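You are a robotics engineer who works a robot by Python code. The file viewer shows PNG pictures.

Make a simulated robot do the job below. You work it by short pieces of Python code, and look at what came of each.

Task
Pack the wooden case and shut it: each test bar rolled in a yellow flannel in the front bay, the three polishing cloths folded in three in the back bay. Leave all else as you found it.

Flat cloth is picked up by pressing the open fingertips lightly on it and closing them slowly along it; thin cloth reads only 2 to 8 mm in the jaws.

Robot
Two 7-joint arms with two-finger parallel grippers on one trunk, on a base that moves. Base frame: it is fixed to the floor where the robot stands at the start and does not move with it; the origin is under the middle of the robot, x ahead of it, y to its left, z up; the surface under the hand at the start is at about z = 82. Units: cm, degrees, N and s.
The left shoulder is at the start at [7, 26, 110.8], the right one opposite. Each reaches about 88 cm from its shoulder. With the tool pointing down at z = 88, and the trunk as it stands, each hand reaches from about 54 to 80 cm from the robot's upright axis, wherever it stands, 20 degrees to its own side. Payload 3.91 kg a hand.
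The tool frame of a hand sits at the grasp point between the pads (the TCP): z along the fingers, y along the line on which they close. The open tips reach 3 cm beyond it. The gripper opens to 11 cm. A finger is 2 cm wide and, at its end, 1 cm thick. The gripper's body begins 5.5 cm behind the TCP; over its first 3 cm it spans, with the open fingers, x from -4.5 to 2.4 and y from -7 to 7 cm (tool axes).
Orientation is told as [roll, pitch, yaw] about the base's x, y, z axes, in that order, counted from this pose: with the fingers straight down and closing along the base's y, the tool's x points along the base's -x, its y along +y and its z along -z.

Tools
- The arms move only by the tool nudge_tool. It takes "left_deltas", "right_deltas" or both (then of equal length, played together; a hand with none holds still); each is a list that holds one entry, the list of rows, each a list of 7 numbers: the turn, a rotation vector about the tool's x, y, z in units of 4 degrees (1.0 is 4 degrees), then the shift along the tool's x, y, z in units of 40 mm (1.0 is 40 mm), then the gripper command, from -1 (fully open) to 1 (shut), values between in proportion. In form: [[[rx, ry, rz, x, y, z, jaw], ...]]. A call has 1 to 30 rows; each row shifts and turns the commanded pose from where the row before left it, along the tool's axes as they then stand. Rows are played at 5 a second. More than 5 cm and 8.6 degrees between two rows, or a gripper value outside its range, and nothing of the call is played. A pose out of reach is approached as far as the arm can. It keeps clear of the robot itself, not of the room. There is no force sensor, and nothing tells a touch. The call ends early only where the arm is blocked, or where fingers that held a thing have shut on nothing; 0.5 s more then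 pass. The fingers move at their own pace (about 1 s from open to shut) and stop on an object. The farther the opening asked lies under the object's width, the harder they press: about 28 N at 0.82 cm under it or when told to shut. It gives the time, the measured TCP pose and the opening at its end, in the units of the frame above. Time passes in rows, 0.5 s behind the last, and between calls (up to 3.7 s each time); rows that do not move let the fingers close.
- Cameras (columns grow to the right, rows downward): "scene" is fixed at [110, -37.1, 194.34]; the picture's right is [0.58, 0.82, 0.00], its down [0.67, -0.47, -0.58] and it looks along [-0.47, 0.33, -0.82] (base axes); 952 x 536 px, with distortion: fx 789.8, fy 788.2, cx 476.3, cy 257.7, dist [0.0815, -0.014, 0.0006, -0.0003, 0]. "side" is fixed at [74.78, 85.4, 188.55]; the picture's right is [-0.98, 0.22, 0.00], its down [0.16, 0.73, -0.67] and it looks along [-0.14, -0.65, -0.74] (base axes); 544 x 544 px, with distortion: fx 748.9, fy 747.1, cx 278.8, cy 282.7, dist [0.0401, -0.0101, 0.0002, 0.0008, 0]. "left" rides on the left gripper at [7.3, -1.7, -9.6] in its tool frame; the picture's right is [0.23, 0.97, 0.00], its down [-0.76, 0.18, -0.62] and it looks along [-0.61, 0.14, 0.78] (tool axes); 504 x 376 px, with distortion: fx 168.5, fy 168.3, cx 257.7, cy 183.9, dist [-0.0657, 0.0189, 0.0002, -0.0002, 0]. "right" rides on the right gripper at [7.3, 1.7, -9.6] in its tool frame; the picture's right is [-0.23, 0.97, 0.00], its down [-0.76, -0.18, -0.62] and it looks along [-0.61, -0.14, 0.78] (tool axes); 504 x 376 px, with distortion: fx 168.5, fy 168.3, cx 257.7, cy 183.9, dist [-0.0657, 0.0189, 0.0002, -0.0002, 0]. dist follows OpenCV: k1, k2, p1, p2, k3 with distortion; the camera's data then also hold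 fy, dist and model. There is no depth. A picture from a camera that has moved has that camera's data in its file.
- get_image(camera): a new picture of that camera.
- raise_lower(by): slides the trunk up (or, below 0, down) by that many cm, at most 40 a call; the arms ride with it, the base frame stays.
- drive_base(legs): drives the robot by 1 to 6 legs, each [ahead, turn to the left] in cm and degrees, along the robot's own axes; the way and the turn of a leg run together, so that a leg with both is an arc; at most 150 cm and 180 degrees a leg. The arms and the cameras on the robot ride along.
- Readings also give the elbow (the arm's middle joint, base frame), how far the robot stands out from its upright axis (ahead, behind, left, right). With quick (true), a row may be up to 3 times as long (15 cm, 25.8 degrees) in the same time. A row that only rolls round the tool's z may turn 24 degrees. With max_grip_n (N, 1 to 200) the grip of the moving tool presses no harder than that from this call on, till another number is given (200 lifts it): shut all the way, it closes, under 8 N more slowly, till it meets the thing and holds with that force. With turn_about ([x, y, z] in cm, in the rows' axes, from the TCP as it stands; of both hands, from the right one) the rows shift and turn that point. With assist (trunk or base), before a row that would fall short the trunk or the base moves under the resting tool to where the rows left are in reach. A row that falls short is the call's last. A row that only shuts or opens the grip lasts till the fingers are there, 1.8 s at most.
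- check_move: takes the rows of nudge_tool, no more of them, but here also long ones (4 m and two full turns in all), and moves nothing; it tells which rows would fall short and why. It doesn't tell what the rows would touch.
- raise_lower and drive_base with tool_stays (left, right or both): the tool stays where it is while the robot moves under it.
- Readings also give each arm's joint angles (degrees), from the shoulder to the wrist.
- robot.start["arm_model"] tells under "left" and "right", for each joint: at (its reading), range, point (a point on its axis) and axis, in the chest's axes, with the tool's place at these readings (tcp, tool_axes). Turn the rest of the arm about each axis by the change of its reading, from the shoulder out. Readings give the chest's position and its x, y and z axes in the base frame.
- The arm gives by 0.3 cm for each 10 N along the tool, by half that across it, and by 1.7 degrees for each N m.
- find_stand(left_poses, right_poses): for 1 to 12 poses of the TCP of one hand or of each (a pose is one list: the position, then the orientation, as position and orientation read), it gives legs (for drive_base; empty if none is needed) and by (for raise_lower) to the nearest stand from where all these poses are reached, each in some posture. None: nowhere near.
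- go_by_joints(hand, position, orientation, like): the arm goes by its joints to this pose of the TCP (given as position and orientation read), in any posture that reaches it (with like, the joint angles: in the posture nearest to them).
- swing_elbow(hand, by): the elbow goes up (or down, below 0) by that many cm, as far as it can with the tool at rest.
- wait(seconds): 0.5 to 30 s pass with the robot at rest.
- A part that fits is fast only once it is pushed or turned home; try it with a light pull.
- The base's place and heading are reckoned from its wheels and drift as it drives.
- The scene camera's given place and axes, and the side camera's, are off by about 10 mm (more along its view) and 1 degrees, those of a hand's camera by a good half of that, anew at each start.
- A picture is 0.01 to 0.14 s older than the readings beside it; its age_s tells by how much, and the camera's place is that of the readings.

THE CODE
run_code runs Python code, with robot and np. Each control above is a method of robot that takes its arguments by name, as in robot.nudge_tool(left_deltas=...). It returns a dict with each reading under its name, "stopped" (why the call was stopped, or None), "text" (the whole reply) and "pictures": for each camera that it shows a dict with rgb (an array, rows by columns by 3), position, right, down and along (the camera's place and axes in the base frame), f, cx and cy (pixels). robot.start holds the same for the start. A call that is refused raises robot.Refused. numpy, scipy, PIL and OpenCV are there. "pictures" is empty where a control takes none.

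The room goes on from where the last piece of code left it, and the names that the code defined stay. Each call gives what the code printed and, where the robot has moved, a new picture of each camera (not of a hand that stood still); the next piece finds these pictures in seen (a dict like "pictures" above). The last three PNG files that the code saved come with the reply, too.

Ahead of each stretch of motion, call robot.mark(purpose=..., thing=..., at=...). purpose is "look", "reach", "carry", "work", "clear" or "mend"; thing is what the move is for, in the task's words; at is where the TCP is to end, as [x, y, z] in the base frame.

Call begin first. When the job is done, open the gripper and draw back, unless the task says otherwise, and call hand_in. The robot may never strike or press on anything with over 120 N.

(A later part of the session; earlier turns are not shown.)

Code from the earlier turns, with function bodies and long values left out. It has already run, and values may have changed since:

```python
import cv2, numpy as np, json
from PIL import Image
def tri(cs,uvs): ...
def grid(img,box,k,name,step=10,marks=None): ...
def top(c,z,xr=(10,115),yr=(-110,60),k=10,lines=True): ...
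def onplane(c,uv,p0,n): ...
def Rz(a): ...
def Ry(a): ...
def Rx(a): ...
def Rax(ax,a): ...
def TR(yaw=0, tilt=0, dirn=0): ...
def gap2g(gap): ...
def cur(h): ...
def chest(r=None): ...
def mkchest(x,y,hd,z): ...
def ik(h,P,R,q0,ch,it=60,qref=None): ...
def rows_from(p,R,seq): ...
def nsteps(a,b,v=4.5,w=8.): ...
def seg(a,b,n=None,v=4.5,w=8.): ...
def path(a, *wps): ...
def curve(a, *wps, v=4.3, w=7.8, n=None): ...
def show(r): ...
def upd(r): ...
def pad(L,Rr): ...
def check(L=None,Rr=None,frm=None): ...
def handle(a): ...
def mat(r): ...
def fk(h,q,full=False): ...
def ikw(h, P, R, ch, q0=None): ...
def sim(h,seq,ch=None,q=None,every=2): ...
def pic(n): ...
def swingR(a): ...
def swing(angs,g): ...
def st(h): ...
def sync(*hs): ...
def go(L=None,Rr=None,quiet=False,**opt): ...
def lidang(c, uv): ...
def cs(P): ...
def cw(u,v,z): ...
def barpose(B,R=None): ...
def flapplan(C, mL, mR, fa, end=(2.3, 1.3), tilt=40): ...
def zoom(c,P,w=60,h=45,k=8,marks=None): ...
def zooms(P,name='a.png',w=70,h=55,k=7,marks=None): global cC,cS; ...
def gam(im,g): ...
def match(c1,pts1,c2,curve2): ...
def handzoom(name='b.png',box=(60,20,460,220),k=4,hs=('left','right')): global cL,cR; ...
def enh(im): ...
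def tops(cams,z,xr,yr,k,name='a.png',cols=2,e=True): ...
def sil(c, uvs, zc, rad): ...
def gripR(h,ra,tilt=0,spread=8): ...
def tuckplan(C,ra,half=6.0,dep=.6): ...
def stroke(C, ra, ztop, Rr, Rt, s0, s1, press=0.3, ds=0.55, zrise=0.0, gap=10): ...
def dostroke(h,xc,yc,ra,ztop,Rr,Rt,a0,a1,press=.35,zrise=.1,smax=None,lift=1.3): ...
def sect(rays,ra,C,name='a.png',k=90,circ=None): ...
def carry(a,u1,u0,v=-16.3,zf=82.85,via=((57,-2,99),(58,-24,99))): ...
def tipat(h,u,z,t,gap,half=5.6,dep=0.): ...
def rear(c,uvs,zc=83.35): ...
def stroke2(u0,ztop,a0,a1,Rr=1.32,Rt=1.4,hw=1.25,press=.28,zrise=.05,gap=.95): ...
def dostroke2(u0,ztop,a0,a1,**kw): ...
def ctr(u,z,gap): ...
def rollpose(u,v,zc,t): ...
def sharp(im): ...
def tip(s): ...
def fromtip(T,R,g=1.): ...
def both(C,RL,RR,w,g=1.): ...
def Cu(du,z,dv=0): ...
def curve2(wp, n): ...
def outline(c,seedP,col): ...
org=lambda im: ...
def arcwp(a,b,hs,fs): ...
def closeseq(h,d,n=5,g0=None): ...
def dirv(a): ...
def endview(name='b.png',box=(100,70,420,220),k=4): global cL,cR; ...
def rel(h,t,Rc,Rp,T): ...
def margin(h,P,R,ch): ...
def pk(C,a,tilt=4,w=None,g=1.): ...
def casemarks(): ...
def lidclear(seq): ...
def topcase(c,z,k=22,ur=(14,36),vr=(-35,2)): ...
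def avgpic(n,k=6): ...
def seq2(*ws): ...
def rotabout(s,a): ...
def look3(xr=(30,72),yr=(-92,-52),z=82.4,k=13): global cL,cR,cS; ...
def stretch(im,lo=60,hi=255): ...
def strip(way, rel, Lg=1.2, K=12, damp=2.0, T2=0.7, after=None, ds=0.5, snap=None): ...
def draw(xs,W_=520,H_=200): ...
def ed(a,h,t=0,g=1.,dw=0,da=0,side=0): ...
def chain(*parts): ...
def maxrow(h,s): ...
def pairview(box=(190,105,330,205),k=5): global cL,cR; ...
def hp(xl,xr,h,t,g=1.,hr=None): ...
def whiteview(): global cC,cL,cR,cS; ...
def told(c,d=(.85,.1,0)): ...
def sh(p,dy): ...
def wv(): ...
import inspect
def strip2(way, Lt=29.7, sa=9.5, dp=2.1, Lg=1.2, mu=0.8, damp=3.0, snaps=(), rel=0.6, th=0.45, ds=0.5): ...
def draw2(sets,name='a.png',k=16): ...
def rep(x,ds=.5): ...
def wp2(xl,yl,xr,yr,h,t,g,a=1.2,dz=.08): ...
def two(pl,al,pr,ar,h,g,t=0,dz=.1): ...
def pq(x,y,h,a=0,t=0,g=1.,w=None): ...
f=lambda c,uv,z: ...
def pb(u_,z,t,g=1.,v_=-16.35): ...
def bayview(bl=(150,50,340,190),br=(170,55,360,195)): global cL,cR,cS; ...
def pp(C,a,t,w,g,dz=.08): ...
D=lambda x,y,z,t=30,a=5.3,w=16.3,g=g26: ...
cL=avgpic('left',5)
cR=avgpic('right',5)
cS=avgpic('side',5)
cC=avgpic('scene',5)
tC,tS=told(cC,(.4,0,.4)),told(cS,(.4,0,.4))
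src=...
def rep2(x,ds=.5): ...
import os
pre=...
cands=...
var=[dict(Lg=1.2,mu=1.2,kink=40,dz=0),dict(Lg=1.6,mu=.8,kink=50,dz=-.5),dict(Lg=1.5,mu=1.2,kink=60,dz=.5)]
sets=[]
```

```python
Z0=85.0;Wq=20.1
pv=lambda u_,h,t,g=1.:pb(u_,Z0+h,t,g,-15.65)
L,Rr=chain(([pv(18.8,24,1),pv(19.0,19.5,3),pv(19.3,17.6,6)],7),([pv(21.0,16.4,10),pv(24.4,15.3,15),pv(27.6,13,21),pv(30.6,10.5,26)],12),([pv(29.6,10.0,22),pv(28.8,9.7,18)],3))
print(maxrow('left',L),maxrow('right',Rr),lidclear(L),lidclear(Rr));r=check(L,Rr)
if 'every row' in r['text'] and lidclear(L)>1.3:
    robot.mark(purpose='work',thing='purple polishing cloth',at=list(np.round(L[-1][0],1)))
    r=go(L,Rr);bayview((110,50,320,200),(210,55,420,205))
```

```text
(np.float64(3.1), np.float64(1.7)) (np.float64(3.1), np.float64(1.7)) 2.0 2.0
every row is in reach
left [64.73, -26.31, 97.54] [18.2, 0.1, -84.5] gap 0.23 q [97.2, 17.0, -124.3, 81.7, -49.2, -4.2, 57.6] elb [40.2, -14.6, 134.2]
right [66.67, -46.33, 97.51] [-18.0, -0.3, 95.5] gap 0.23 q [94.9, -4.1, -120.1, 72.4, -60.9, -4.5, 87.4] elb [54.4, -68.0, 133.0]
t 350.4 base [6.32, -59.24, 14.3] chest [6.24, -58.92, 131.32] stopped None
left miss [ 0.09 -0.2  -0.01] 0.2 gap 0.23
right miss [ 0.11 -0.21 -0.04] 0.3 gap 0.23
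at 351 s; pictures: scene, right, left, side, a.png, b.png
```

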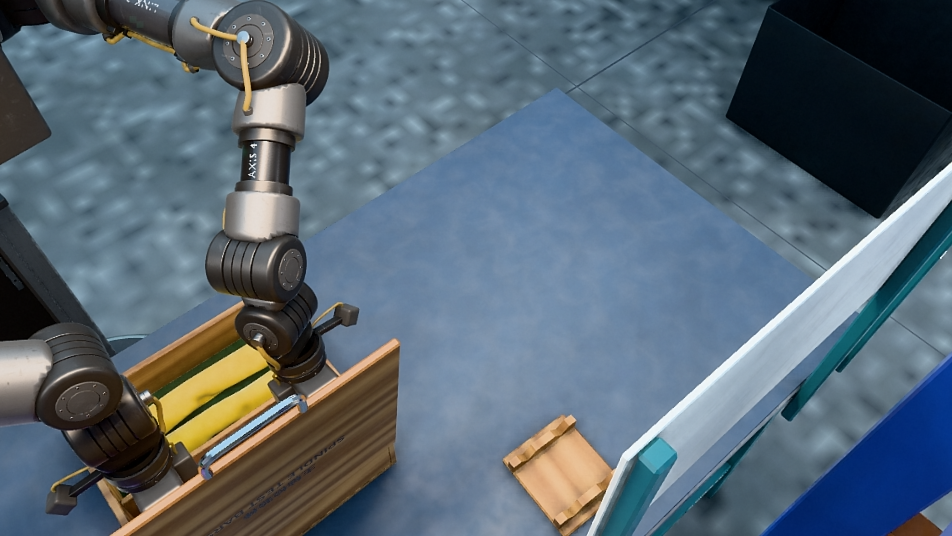

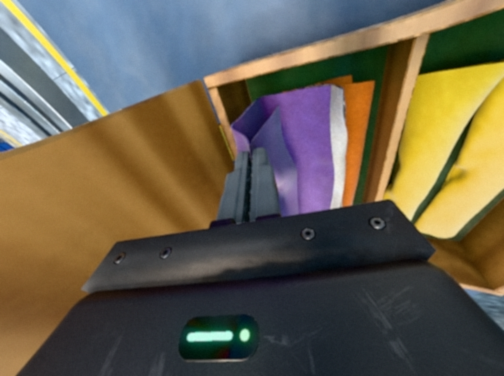

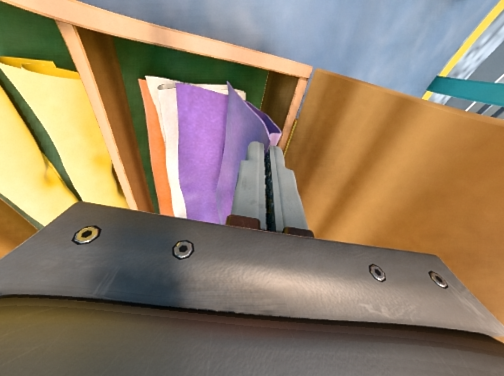

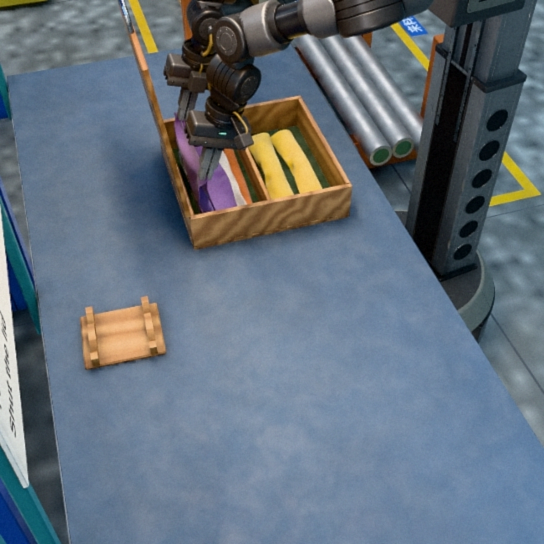

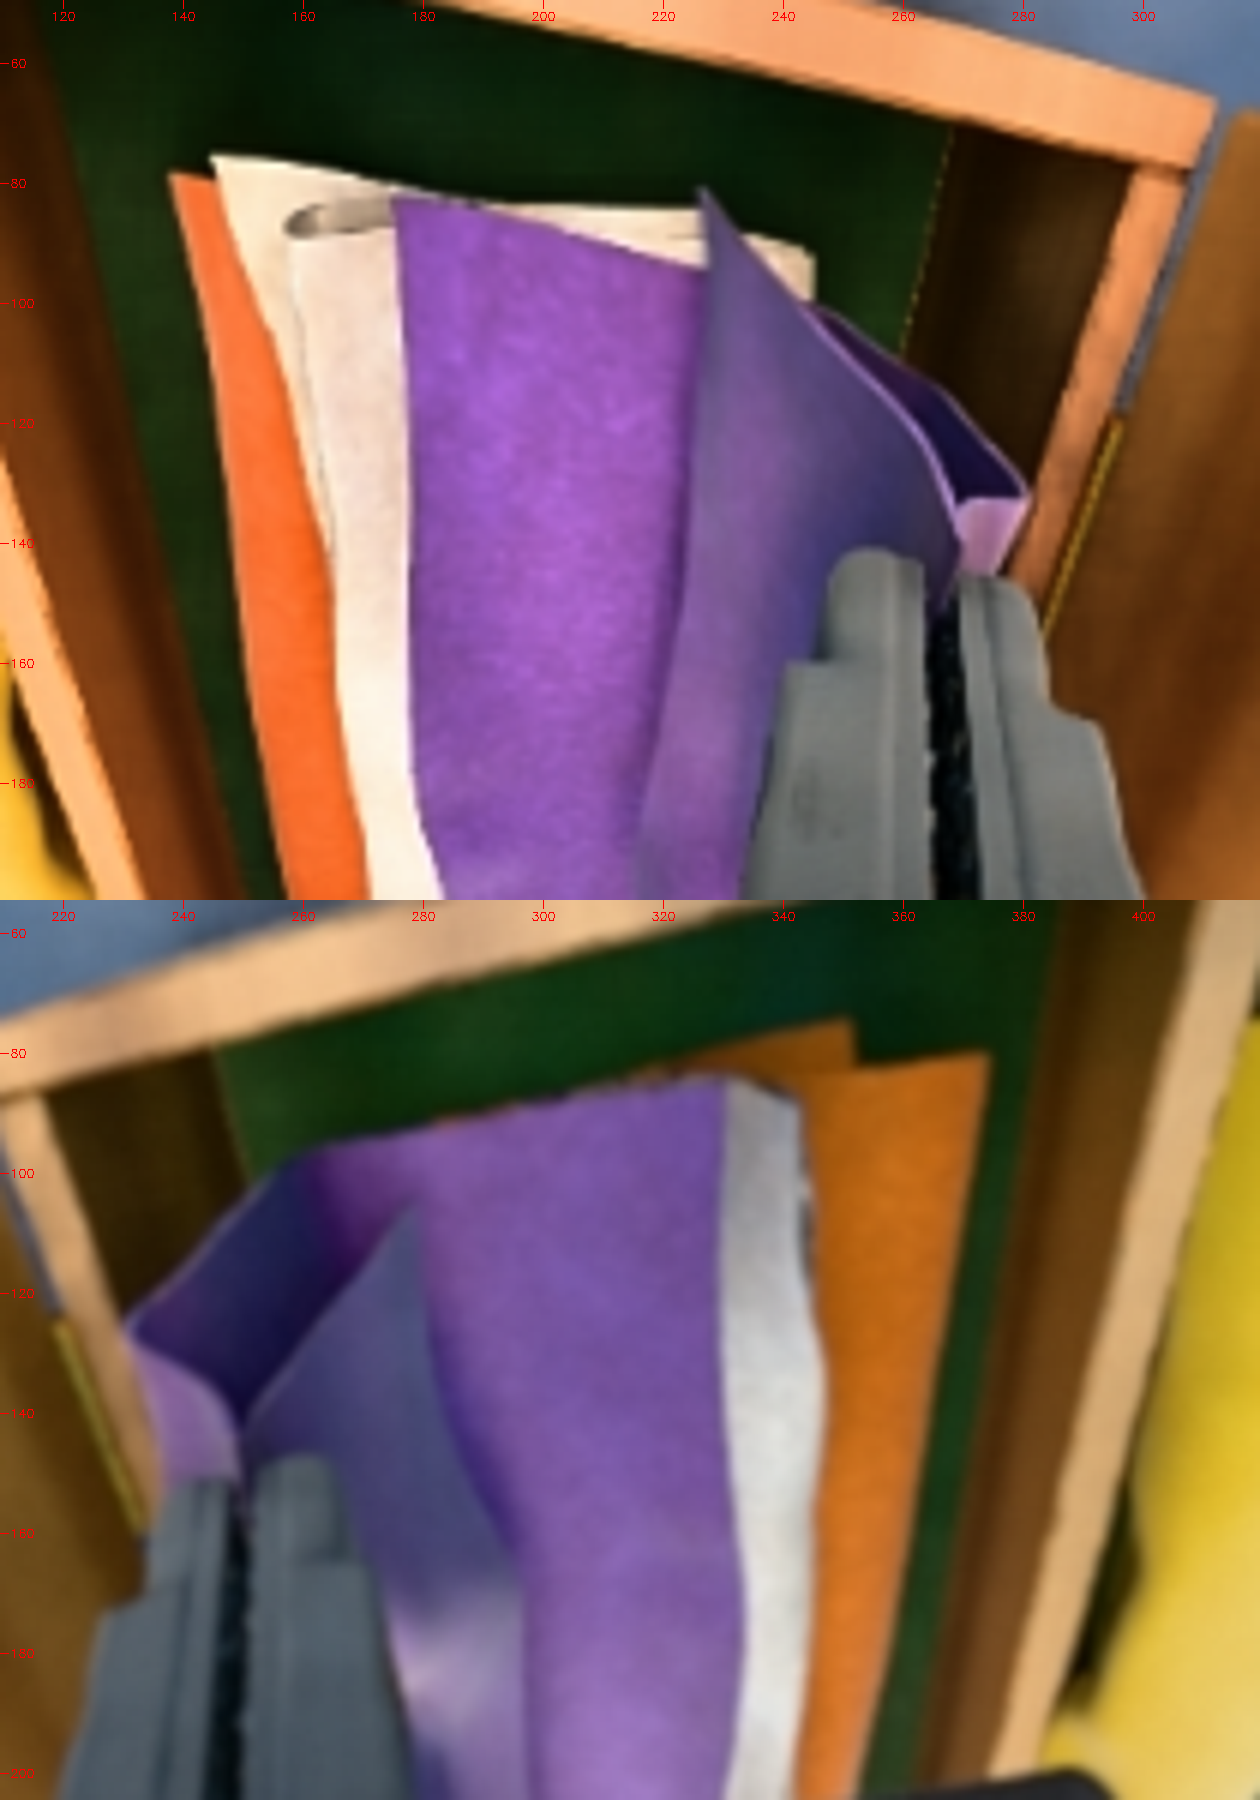

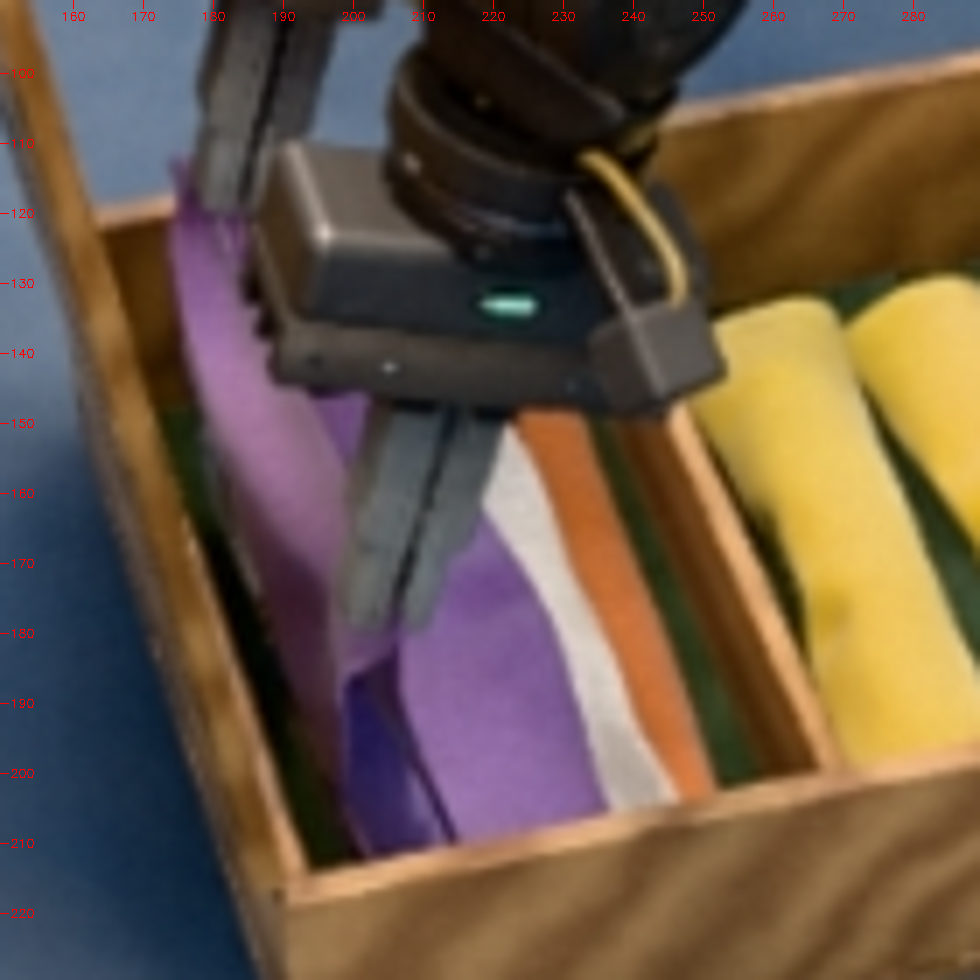

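```python
print('L edge',f(cL,[(175,82),(177,110),(177.5,150),(178.5,180),(183,199)],85.2))
print('R edge',f(cR,[(331,83),(329.5,120),(333,175),(330,203)],85.5))
print('white hinge',f(cL,[(157.5,87),(162,120),(165,160)],85.0),f(cR,[(343,89),(347,140)],85.7))
for z in(85.3,86,87): print(z,'flap L',f(cL,[(226.5,80.5),(224,130),(216,185)],z),'R',f(cR,[(279,105),(284,140),(296,170),(297,200)],z))
# stereo of the edges between the two hand cameras
def stereo(ptsL,ptsR):
    out=[]
    ptsR=np.array(ptsR,float);t=np.linspace(0,len(ptsR)-1,200);cv=np.c_[np.interp(t,np.arange(len(ptsR)),ptsR[:,0]),np.interp(t,np.arange(len(ptsR)),ptsR[:,1])]
    return cv
print('belly R',f(cR,[(263,95),(256,99)],85.6),f(cR,[(256,99)],86.5),'L',f(cL,[(244,100),(250,103)],85.4))
Image.fromarray(np.hstack([grid(gam(cL['rgb'],.8),(150,60,300,230),5,None),grid(gam(cR['rgb'],.8),(215,65,365,235),5,None)])).save('a.png')
```

```text
L edge [[22.38, -3.53, 85.2], [22.45, -6.2, 85.2], [22.26, -11.01, 85.2], [22.12, -15.73, 85.2], [22.54, -19.49, 85.2]]
R edge [[22.69, -28.98, 85.5], [22.82, -25.19, 85.5], [22.25, -17.31, 85.5], [22.5, -11.6, 85.5]]
white hinge [[20.78, -4.26, 85.0], [20.87, -7.51, 85.0], [20.71, -12.63, 85.0]] [[21.57, -28.29, 85.7], [20.87, -22.66, 85.7]]
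85.3 flap L [[27.25, -2.57, 85.3], [27.6, -7.92, 85.3], [27.32, -16.7, 85.3]] R [[28.35, -27.57, 85.3], [28.44, -23.05, 85.3], [27.36, -18.09, 85.3], [27.82, -11.7, 85.3]]
86 flap L [[27.13, -2.46, 86.0], [27.46, -7.62, 86.0], [27.19, -16.1, 86.0]] R [[28.17, -27.76, 86.0], [28.25, -23.39, 86.0], [27.21, -18.6, 86.0], [27.65, -12.44, 86.0]]
87 flap L [[26.95, -2.32, 87.0], [27.27, -7.2, 87.0], [27.02, -15.23, 87.0]] R [[27.91, -28.02, 87.0], [27.99, -23.88, 87.0], [27.0, -19.33, 87.0], [27.42, -13.48, 87.0]]
belly R [[29.93, -29.03, 85.6], [30.88, -28.75, 85.6]] [[30.52, -28.94, 86.5]] L [[29.39, -4.14, 85.4], [30.14, -4.36, 85.4]]
at 351 s; pictures: a.png
```

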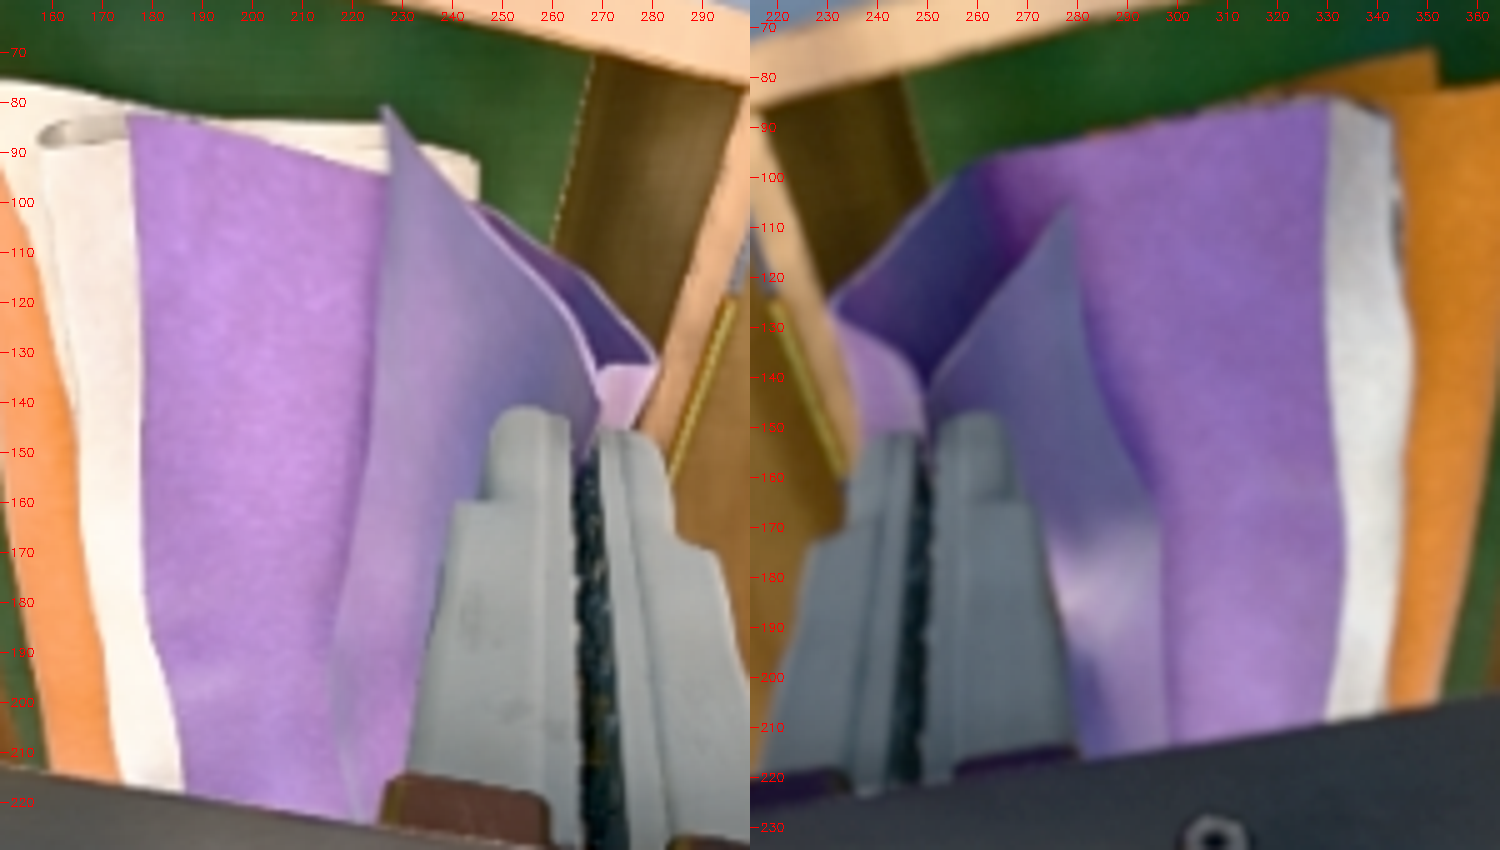

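```python
done=[(0,19,19.5,3),(.3,19,19.5,3),(.6,19.3,17.6,6),(.95,21,16.4,10),(1.55,24.4,15.3,15),(2.2,27.6,13,21),(3.0,30.6,10.5,26),(3.3,29.6,10,22),(3.6,28.8,9.7,18),(4.0,28.8,9.7,18)]
sets=[];row=[]
for Lg,mu,dz in((1.3,.4,0),(1.7,.4,0),(1.7,.7,0),(2.1,.6,0),(1.5,.25,0),(1.7,.5,.4)):
    ww=np.array(done,float);ww[:,2]+=dz
    o=strip4(ww,Lt=30,sa=10.5,snaps=(),damp=6,kink=50,Lg=Lg,mu=mu,rel=0.001);x=o[0];print(Lg,mu,dz,'edge',x[-1],'flap',x[0],'belly',x[25:,0].max());row.append(x)
draw2([row],k=14)
```

```text
1.3 0.4 0 edge [21.31  0.  ] flap [28.67  1.24] belly 29.703994293908163
1.7 0.4 0 edge [21.29  0.  ] flap [28.6   1.25] belly 29.87295313607745
1.7 0.7 0 edge [20.73  0.  ] flap [28.51  1.25] belly 29.49533496135035
2.1 0.6 0 edge [20.91  0.  ] flap [28.42  1.26] belly 29.76643842606559
1.5 0.25 0 edge [21.74  0.  ] flap [28.64  1.24] belly 30.102257532181973
1.7 0.5 0.4 edge [21.45  0.  ] flap [28.59  1.65] belly 29.71294203936666
at 351 s; pictures: a.png
```

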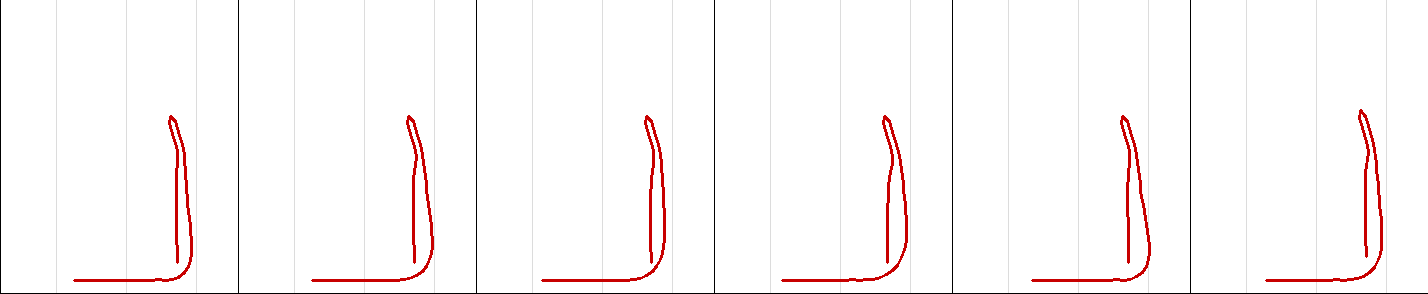

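```python
cands={'C1':[(4.5,30.6,9.0,25),(4.7,30.4,8.4,24),(5.1,28.5,8.2,16),(5.5,26.5,7.7,9),(6.0,24.7,6.0,6),(6.4,23.8,3.8,6),(6.8,23.4,2.0,8)],
       'C2':[(4.4,28.8,8.5,18),(4.9,26.5,8.1,10),(5.3,25.0,6.6,6),(5.8,24.6,4.2,6),(6.2,23.6,2.0,8)],
       'C3':[(4.4,28.8,8.5,18),(4.9,26.5,8.1,10),(5.2,25.3,7.0,4),(5.7,26.2,4.8,10),(6.3,23.8,2.0,8)]}
sets=[]
for k_,w in cands.items():
    for Lg,mu,dz in((1.6,.4,0.2),(1.4,.5,-.3)):
        ww=np.array(done+w,float);ww[:,2]+=dz;T=ww[-1,0]
        o=strip4(ww[2:]-[.6,0,0,0] if False else ww,Lt=29.5,sa=10.5,snaps=(4.7,5.2,5.7,6.0),damp=6,kink=60,Lg=Lg,mu=mu);print(k_,end=' ');rep2(o[-1]);sets.append(o)
draw2(sets,k=11)
```

```text
C1 edge0 [28.4  0.4] h1 s 9.5 [19.5  0.8] h2 s 21.0 [30.2  0.7] edge1 [22.1  0. ] top 1.6
C1 edge0 [27.4  0.4] h1 s 10.0 [21.2  1.2] h2 s 20.0 [30.3  0.9] edge1 [21.4  0. ] top 1.9
C2 edge0 [28.2  0.4] h1 s 9.5 [19.4  0.8] h2 s 21.0 [30.2  0.8] edge1 [22.1  0. ] top 1.6
C2 edge0 [27.1  0.5] h1 s 10.0 [21.4  1.1] h2 s 20.0 [30.4  0.9] edge1 [21.4  0. ] top 1.9
C3 edge0 [28.2  0.4] h1 s 9.5 [19.4  0.8] h2 s 21.0 [30.2  0.8] edge1 [22.1  0. ] top 1.6
C3 edge0 [27.3  0.4] h1 s 10.0 [21.8  1. ] h2 s 20.0 [30.5  0.8] edge1 [21.4  0. ] top 1.9
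at 351 s; pictures: a.png
```

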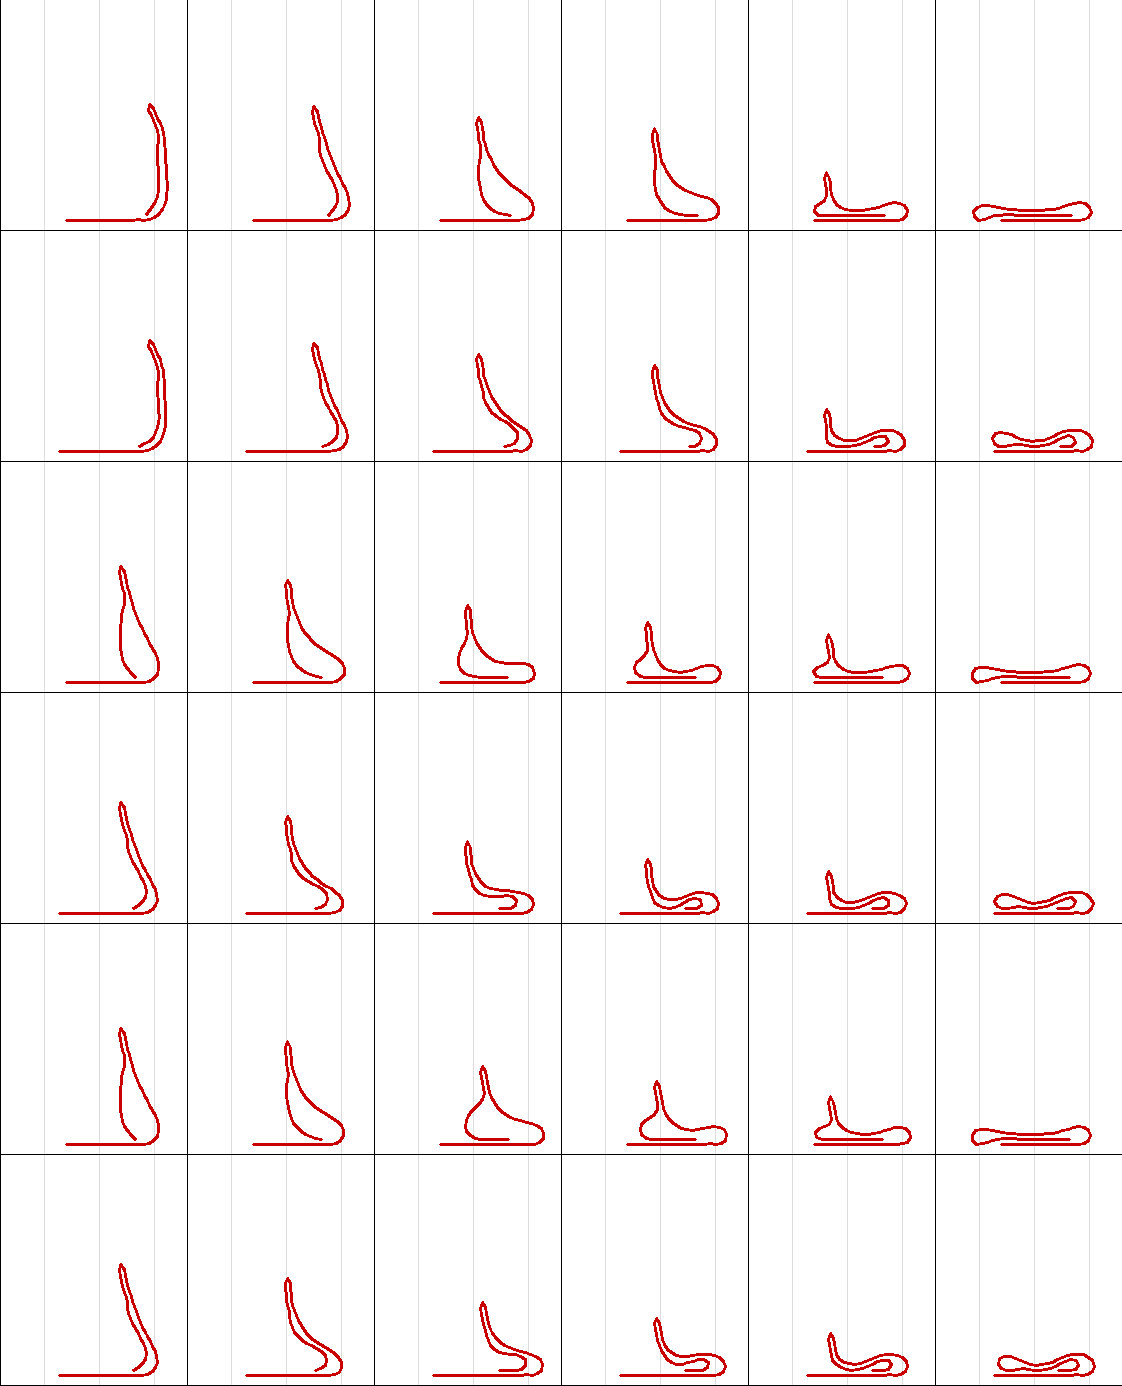

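```python
def pv(u_,h,t,g=1.,dl=-.35):
    l,r_=pb(u_,Z0+h,t,g,-15.65);return (l[0]+[0,0,dl],l[1],l[2]),r_
L,Rr=chain(([pv(30.1,9.15,23)],3),([pv(29.7,8.7,21),pv(28.4,8.5,16),pv(26.9,8.3,10)],6))
print(maxrow('left',L),lidclear(L),lidclear(Rr))
if lidclear(L)>1.3:
    r=go(L,Rr);bayview((150,50,340,200),(180,55,370,205))
```

```text
(np.float64(2.3), np.float64(0.5)) 1.7 1.8
left [63.18, -26.45, 95.91] [10.1, 0.2, -84.6] gap 0.23 q [94.2, 15.6, -121.1, 76.2, -55.8, 2.5, 54.0] elb [40.8, -15.5, 132.5]
right [65.22, -46.36, 96.23] [-10.1, 0.0, 95.6] gap 0.23 q [92.9, -4.8, -118.9, 67.5, -62.6, 3.4, 83.5] elb [54.3, -67.5, 131.8]
t 353.0 base [6.32, -59.24, 14.3] chest [6.25, -58.9, 131.37] stopped None
left miss [ 0.03 -0.2   0.01] 0.2 gap 0.23
right miss [ 0.14 -0.1  -0.02] 0.1 gap 0.23
at 353 s; pictures: scene, right, left, side, a.png, b.png
```

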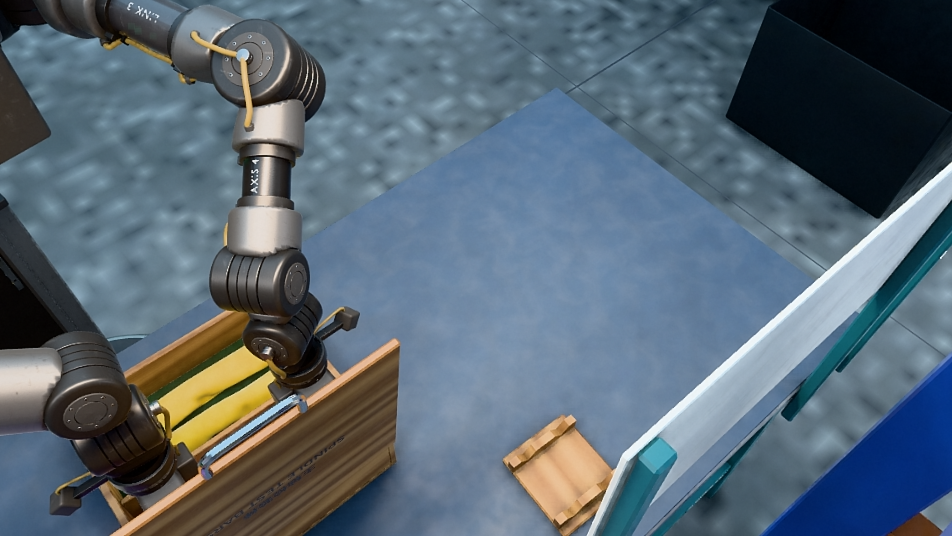

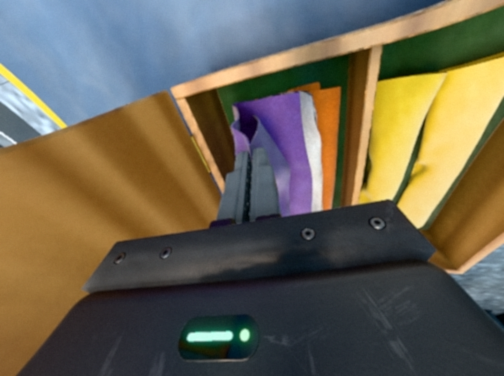

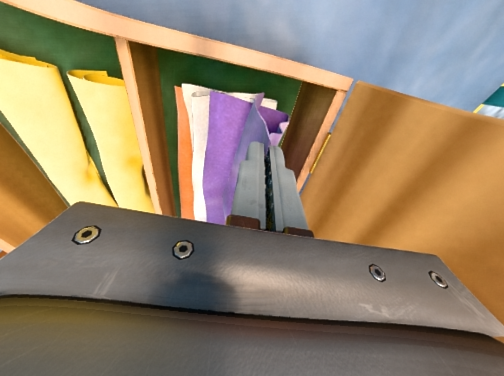

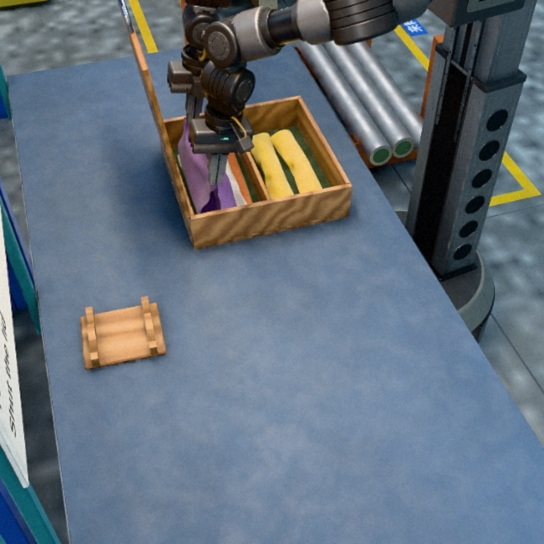

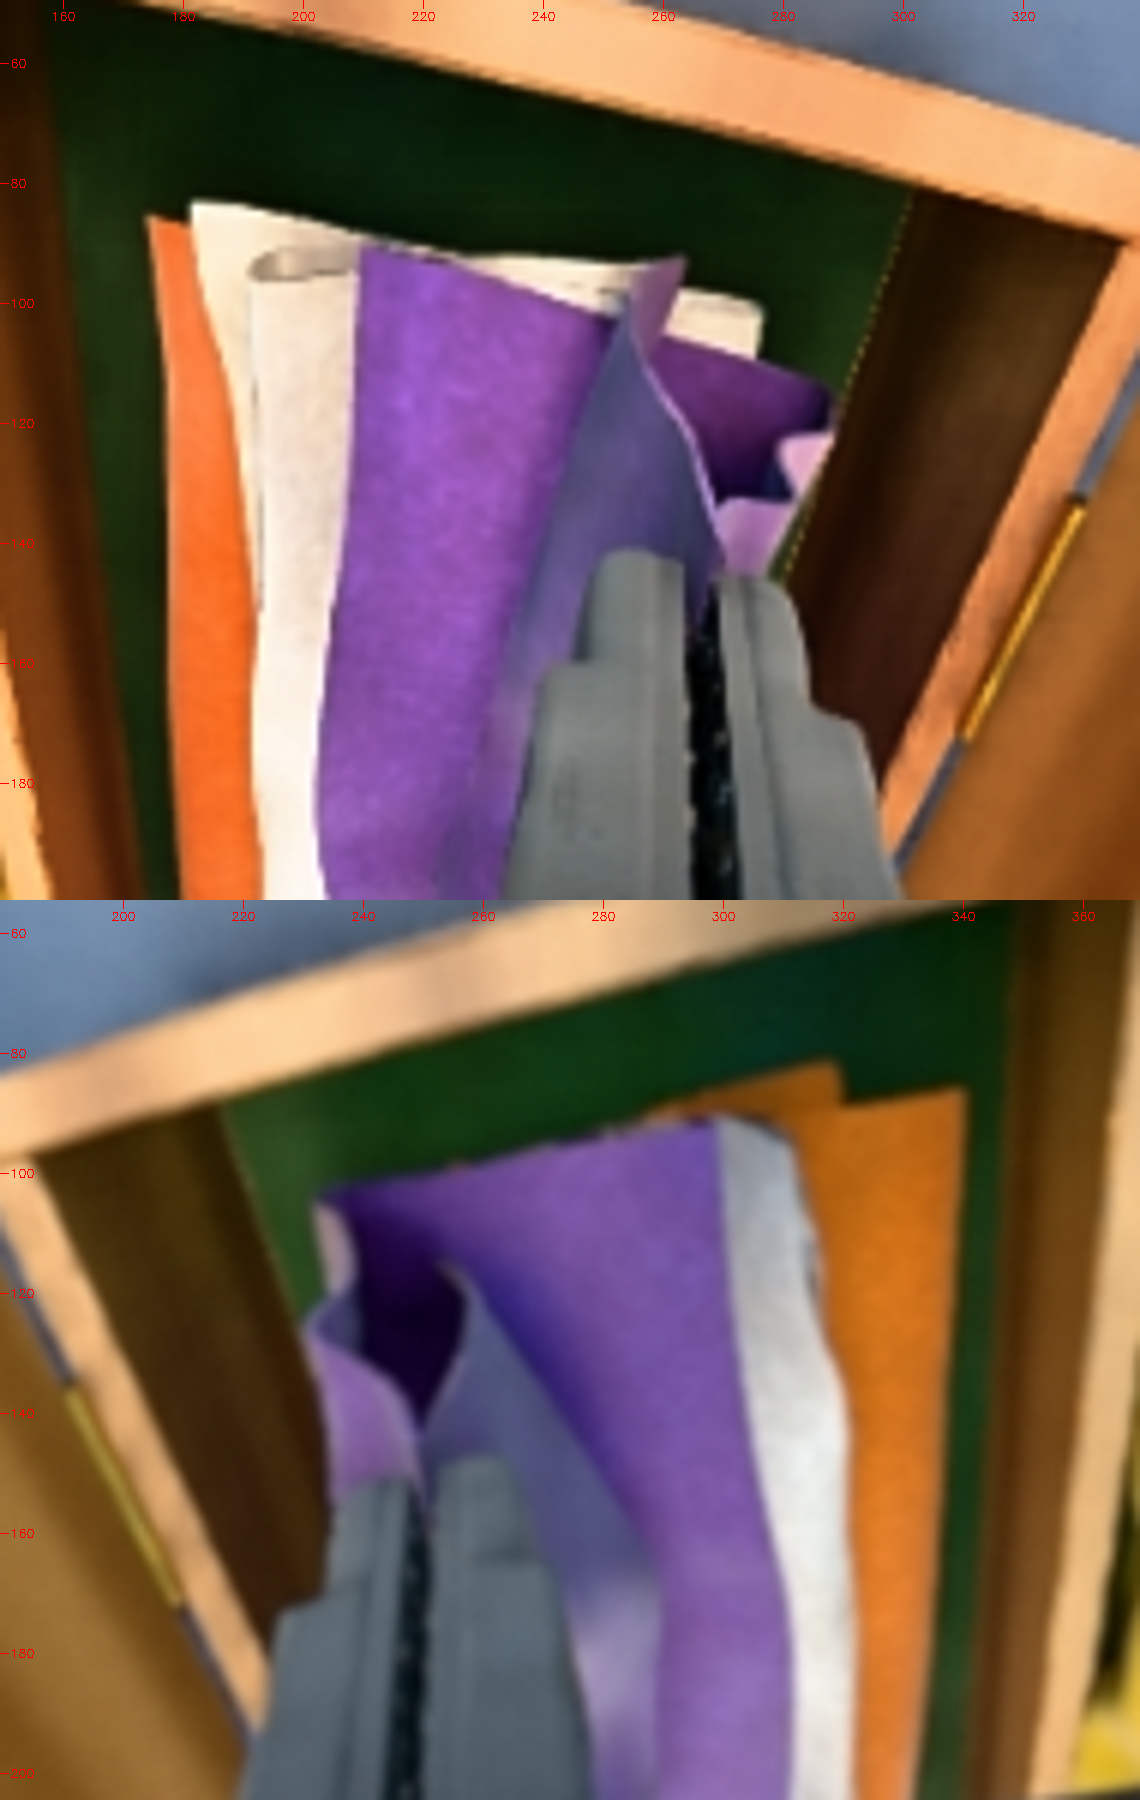

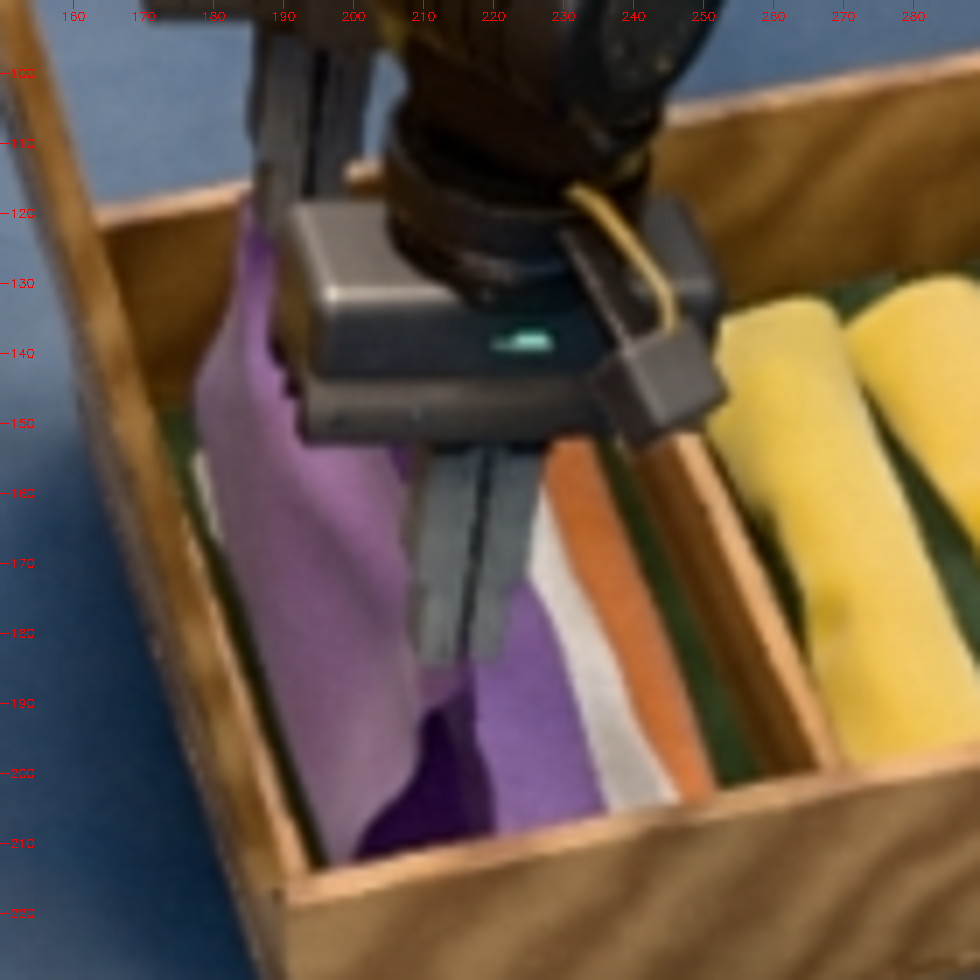

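```python
print('flap corner',f(cL,[(263.5,92)],85.0),f(cR,[(253,114)],85.7),'nose',f(cL,[(288,116)],85.8),f(cR,[(232,104)],86.3),'mid flap',f(cL,[(242,130),(232,165),(223,195)],86),f(cR,[(275,142),(288,163),(289,195)],86))
L,Rr=chain(([pv(25.6,7.2,6),pv(24.9,5.6,5),pv(24.7,4.6,6)],5))
r=go(L,Rr);bayview((160,55,350,205),(165,60,355,210))
```

```text
flap corner [[27.78, -2.68, 85.0]] [[28.11, -27.54, 85.7]] nose [[30.89, -4.36, 85.8]] [[29.97, -29.2, 86.3]] mid flap [[26.14, -6.71, 86.0], [25.67, -11.4, 86.0], [25.07, -16.67, 86.0]] [[26.18, -23.83, 86.0], [25.01, -20.6, 86.0], [25.59, -14.78, 86.0]]
left [61.26, -26.62, 92.3] [5.7, 0.0, -84.6] gap 0.23 q [90.4, 14.9, -121.6, 73.8, -56.1, 4.2, 52.9] elb [41.0, -15.9, 130.0]
right [63.18, -46.59, 92.6] [-5.9, -0.1, 95.6] gap 0.23 q [88.7, -5.2, -119.0, 65.7, -61.9, 4.4, 82.4] elb [54.1, -67.4, 129.0]
t 354.8 base [6.32, -59.24, 14.3] chest [6.23, -58.91, 131.38] stopped None
left miss [ 0.09 -0.18  0.07] 0.3 gap 0.23
right miss [ 0.09 -0.14  0.02] 0.2 gap 0.23
at 355 s; pictures: scene, right, left, side, a.png, b.png
```

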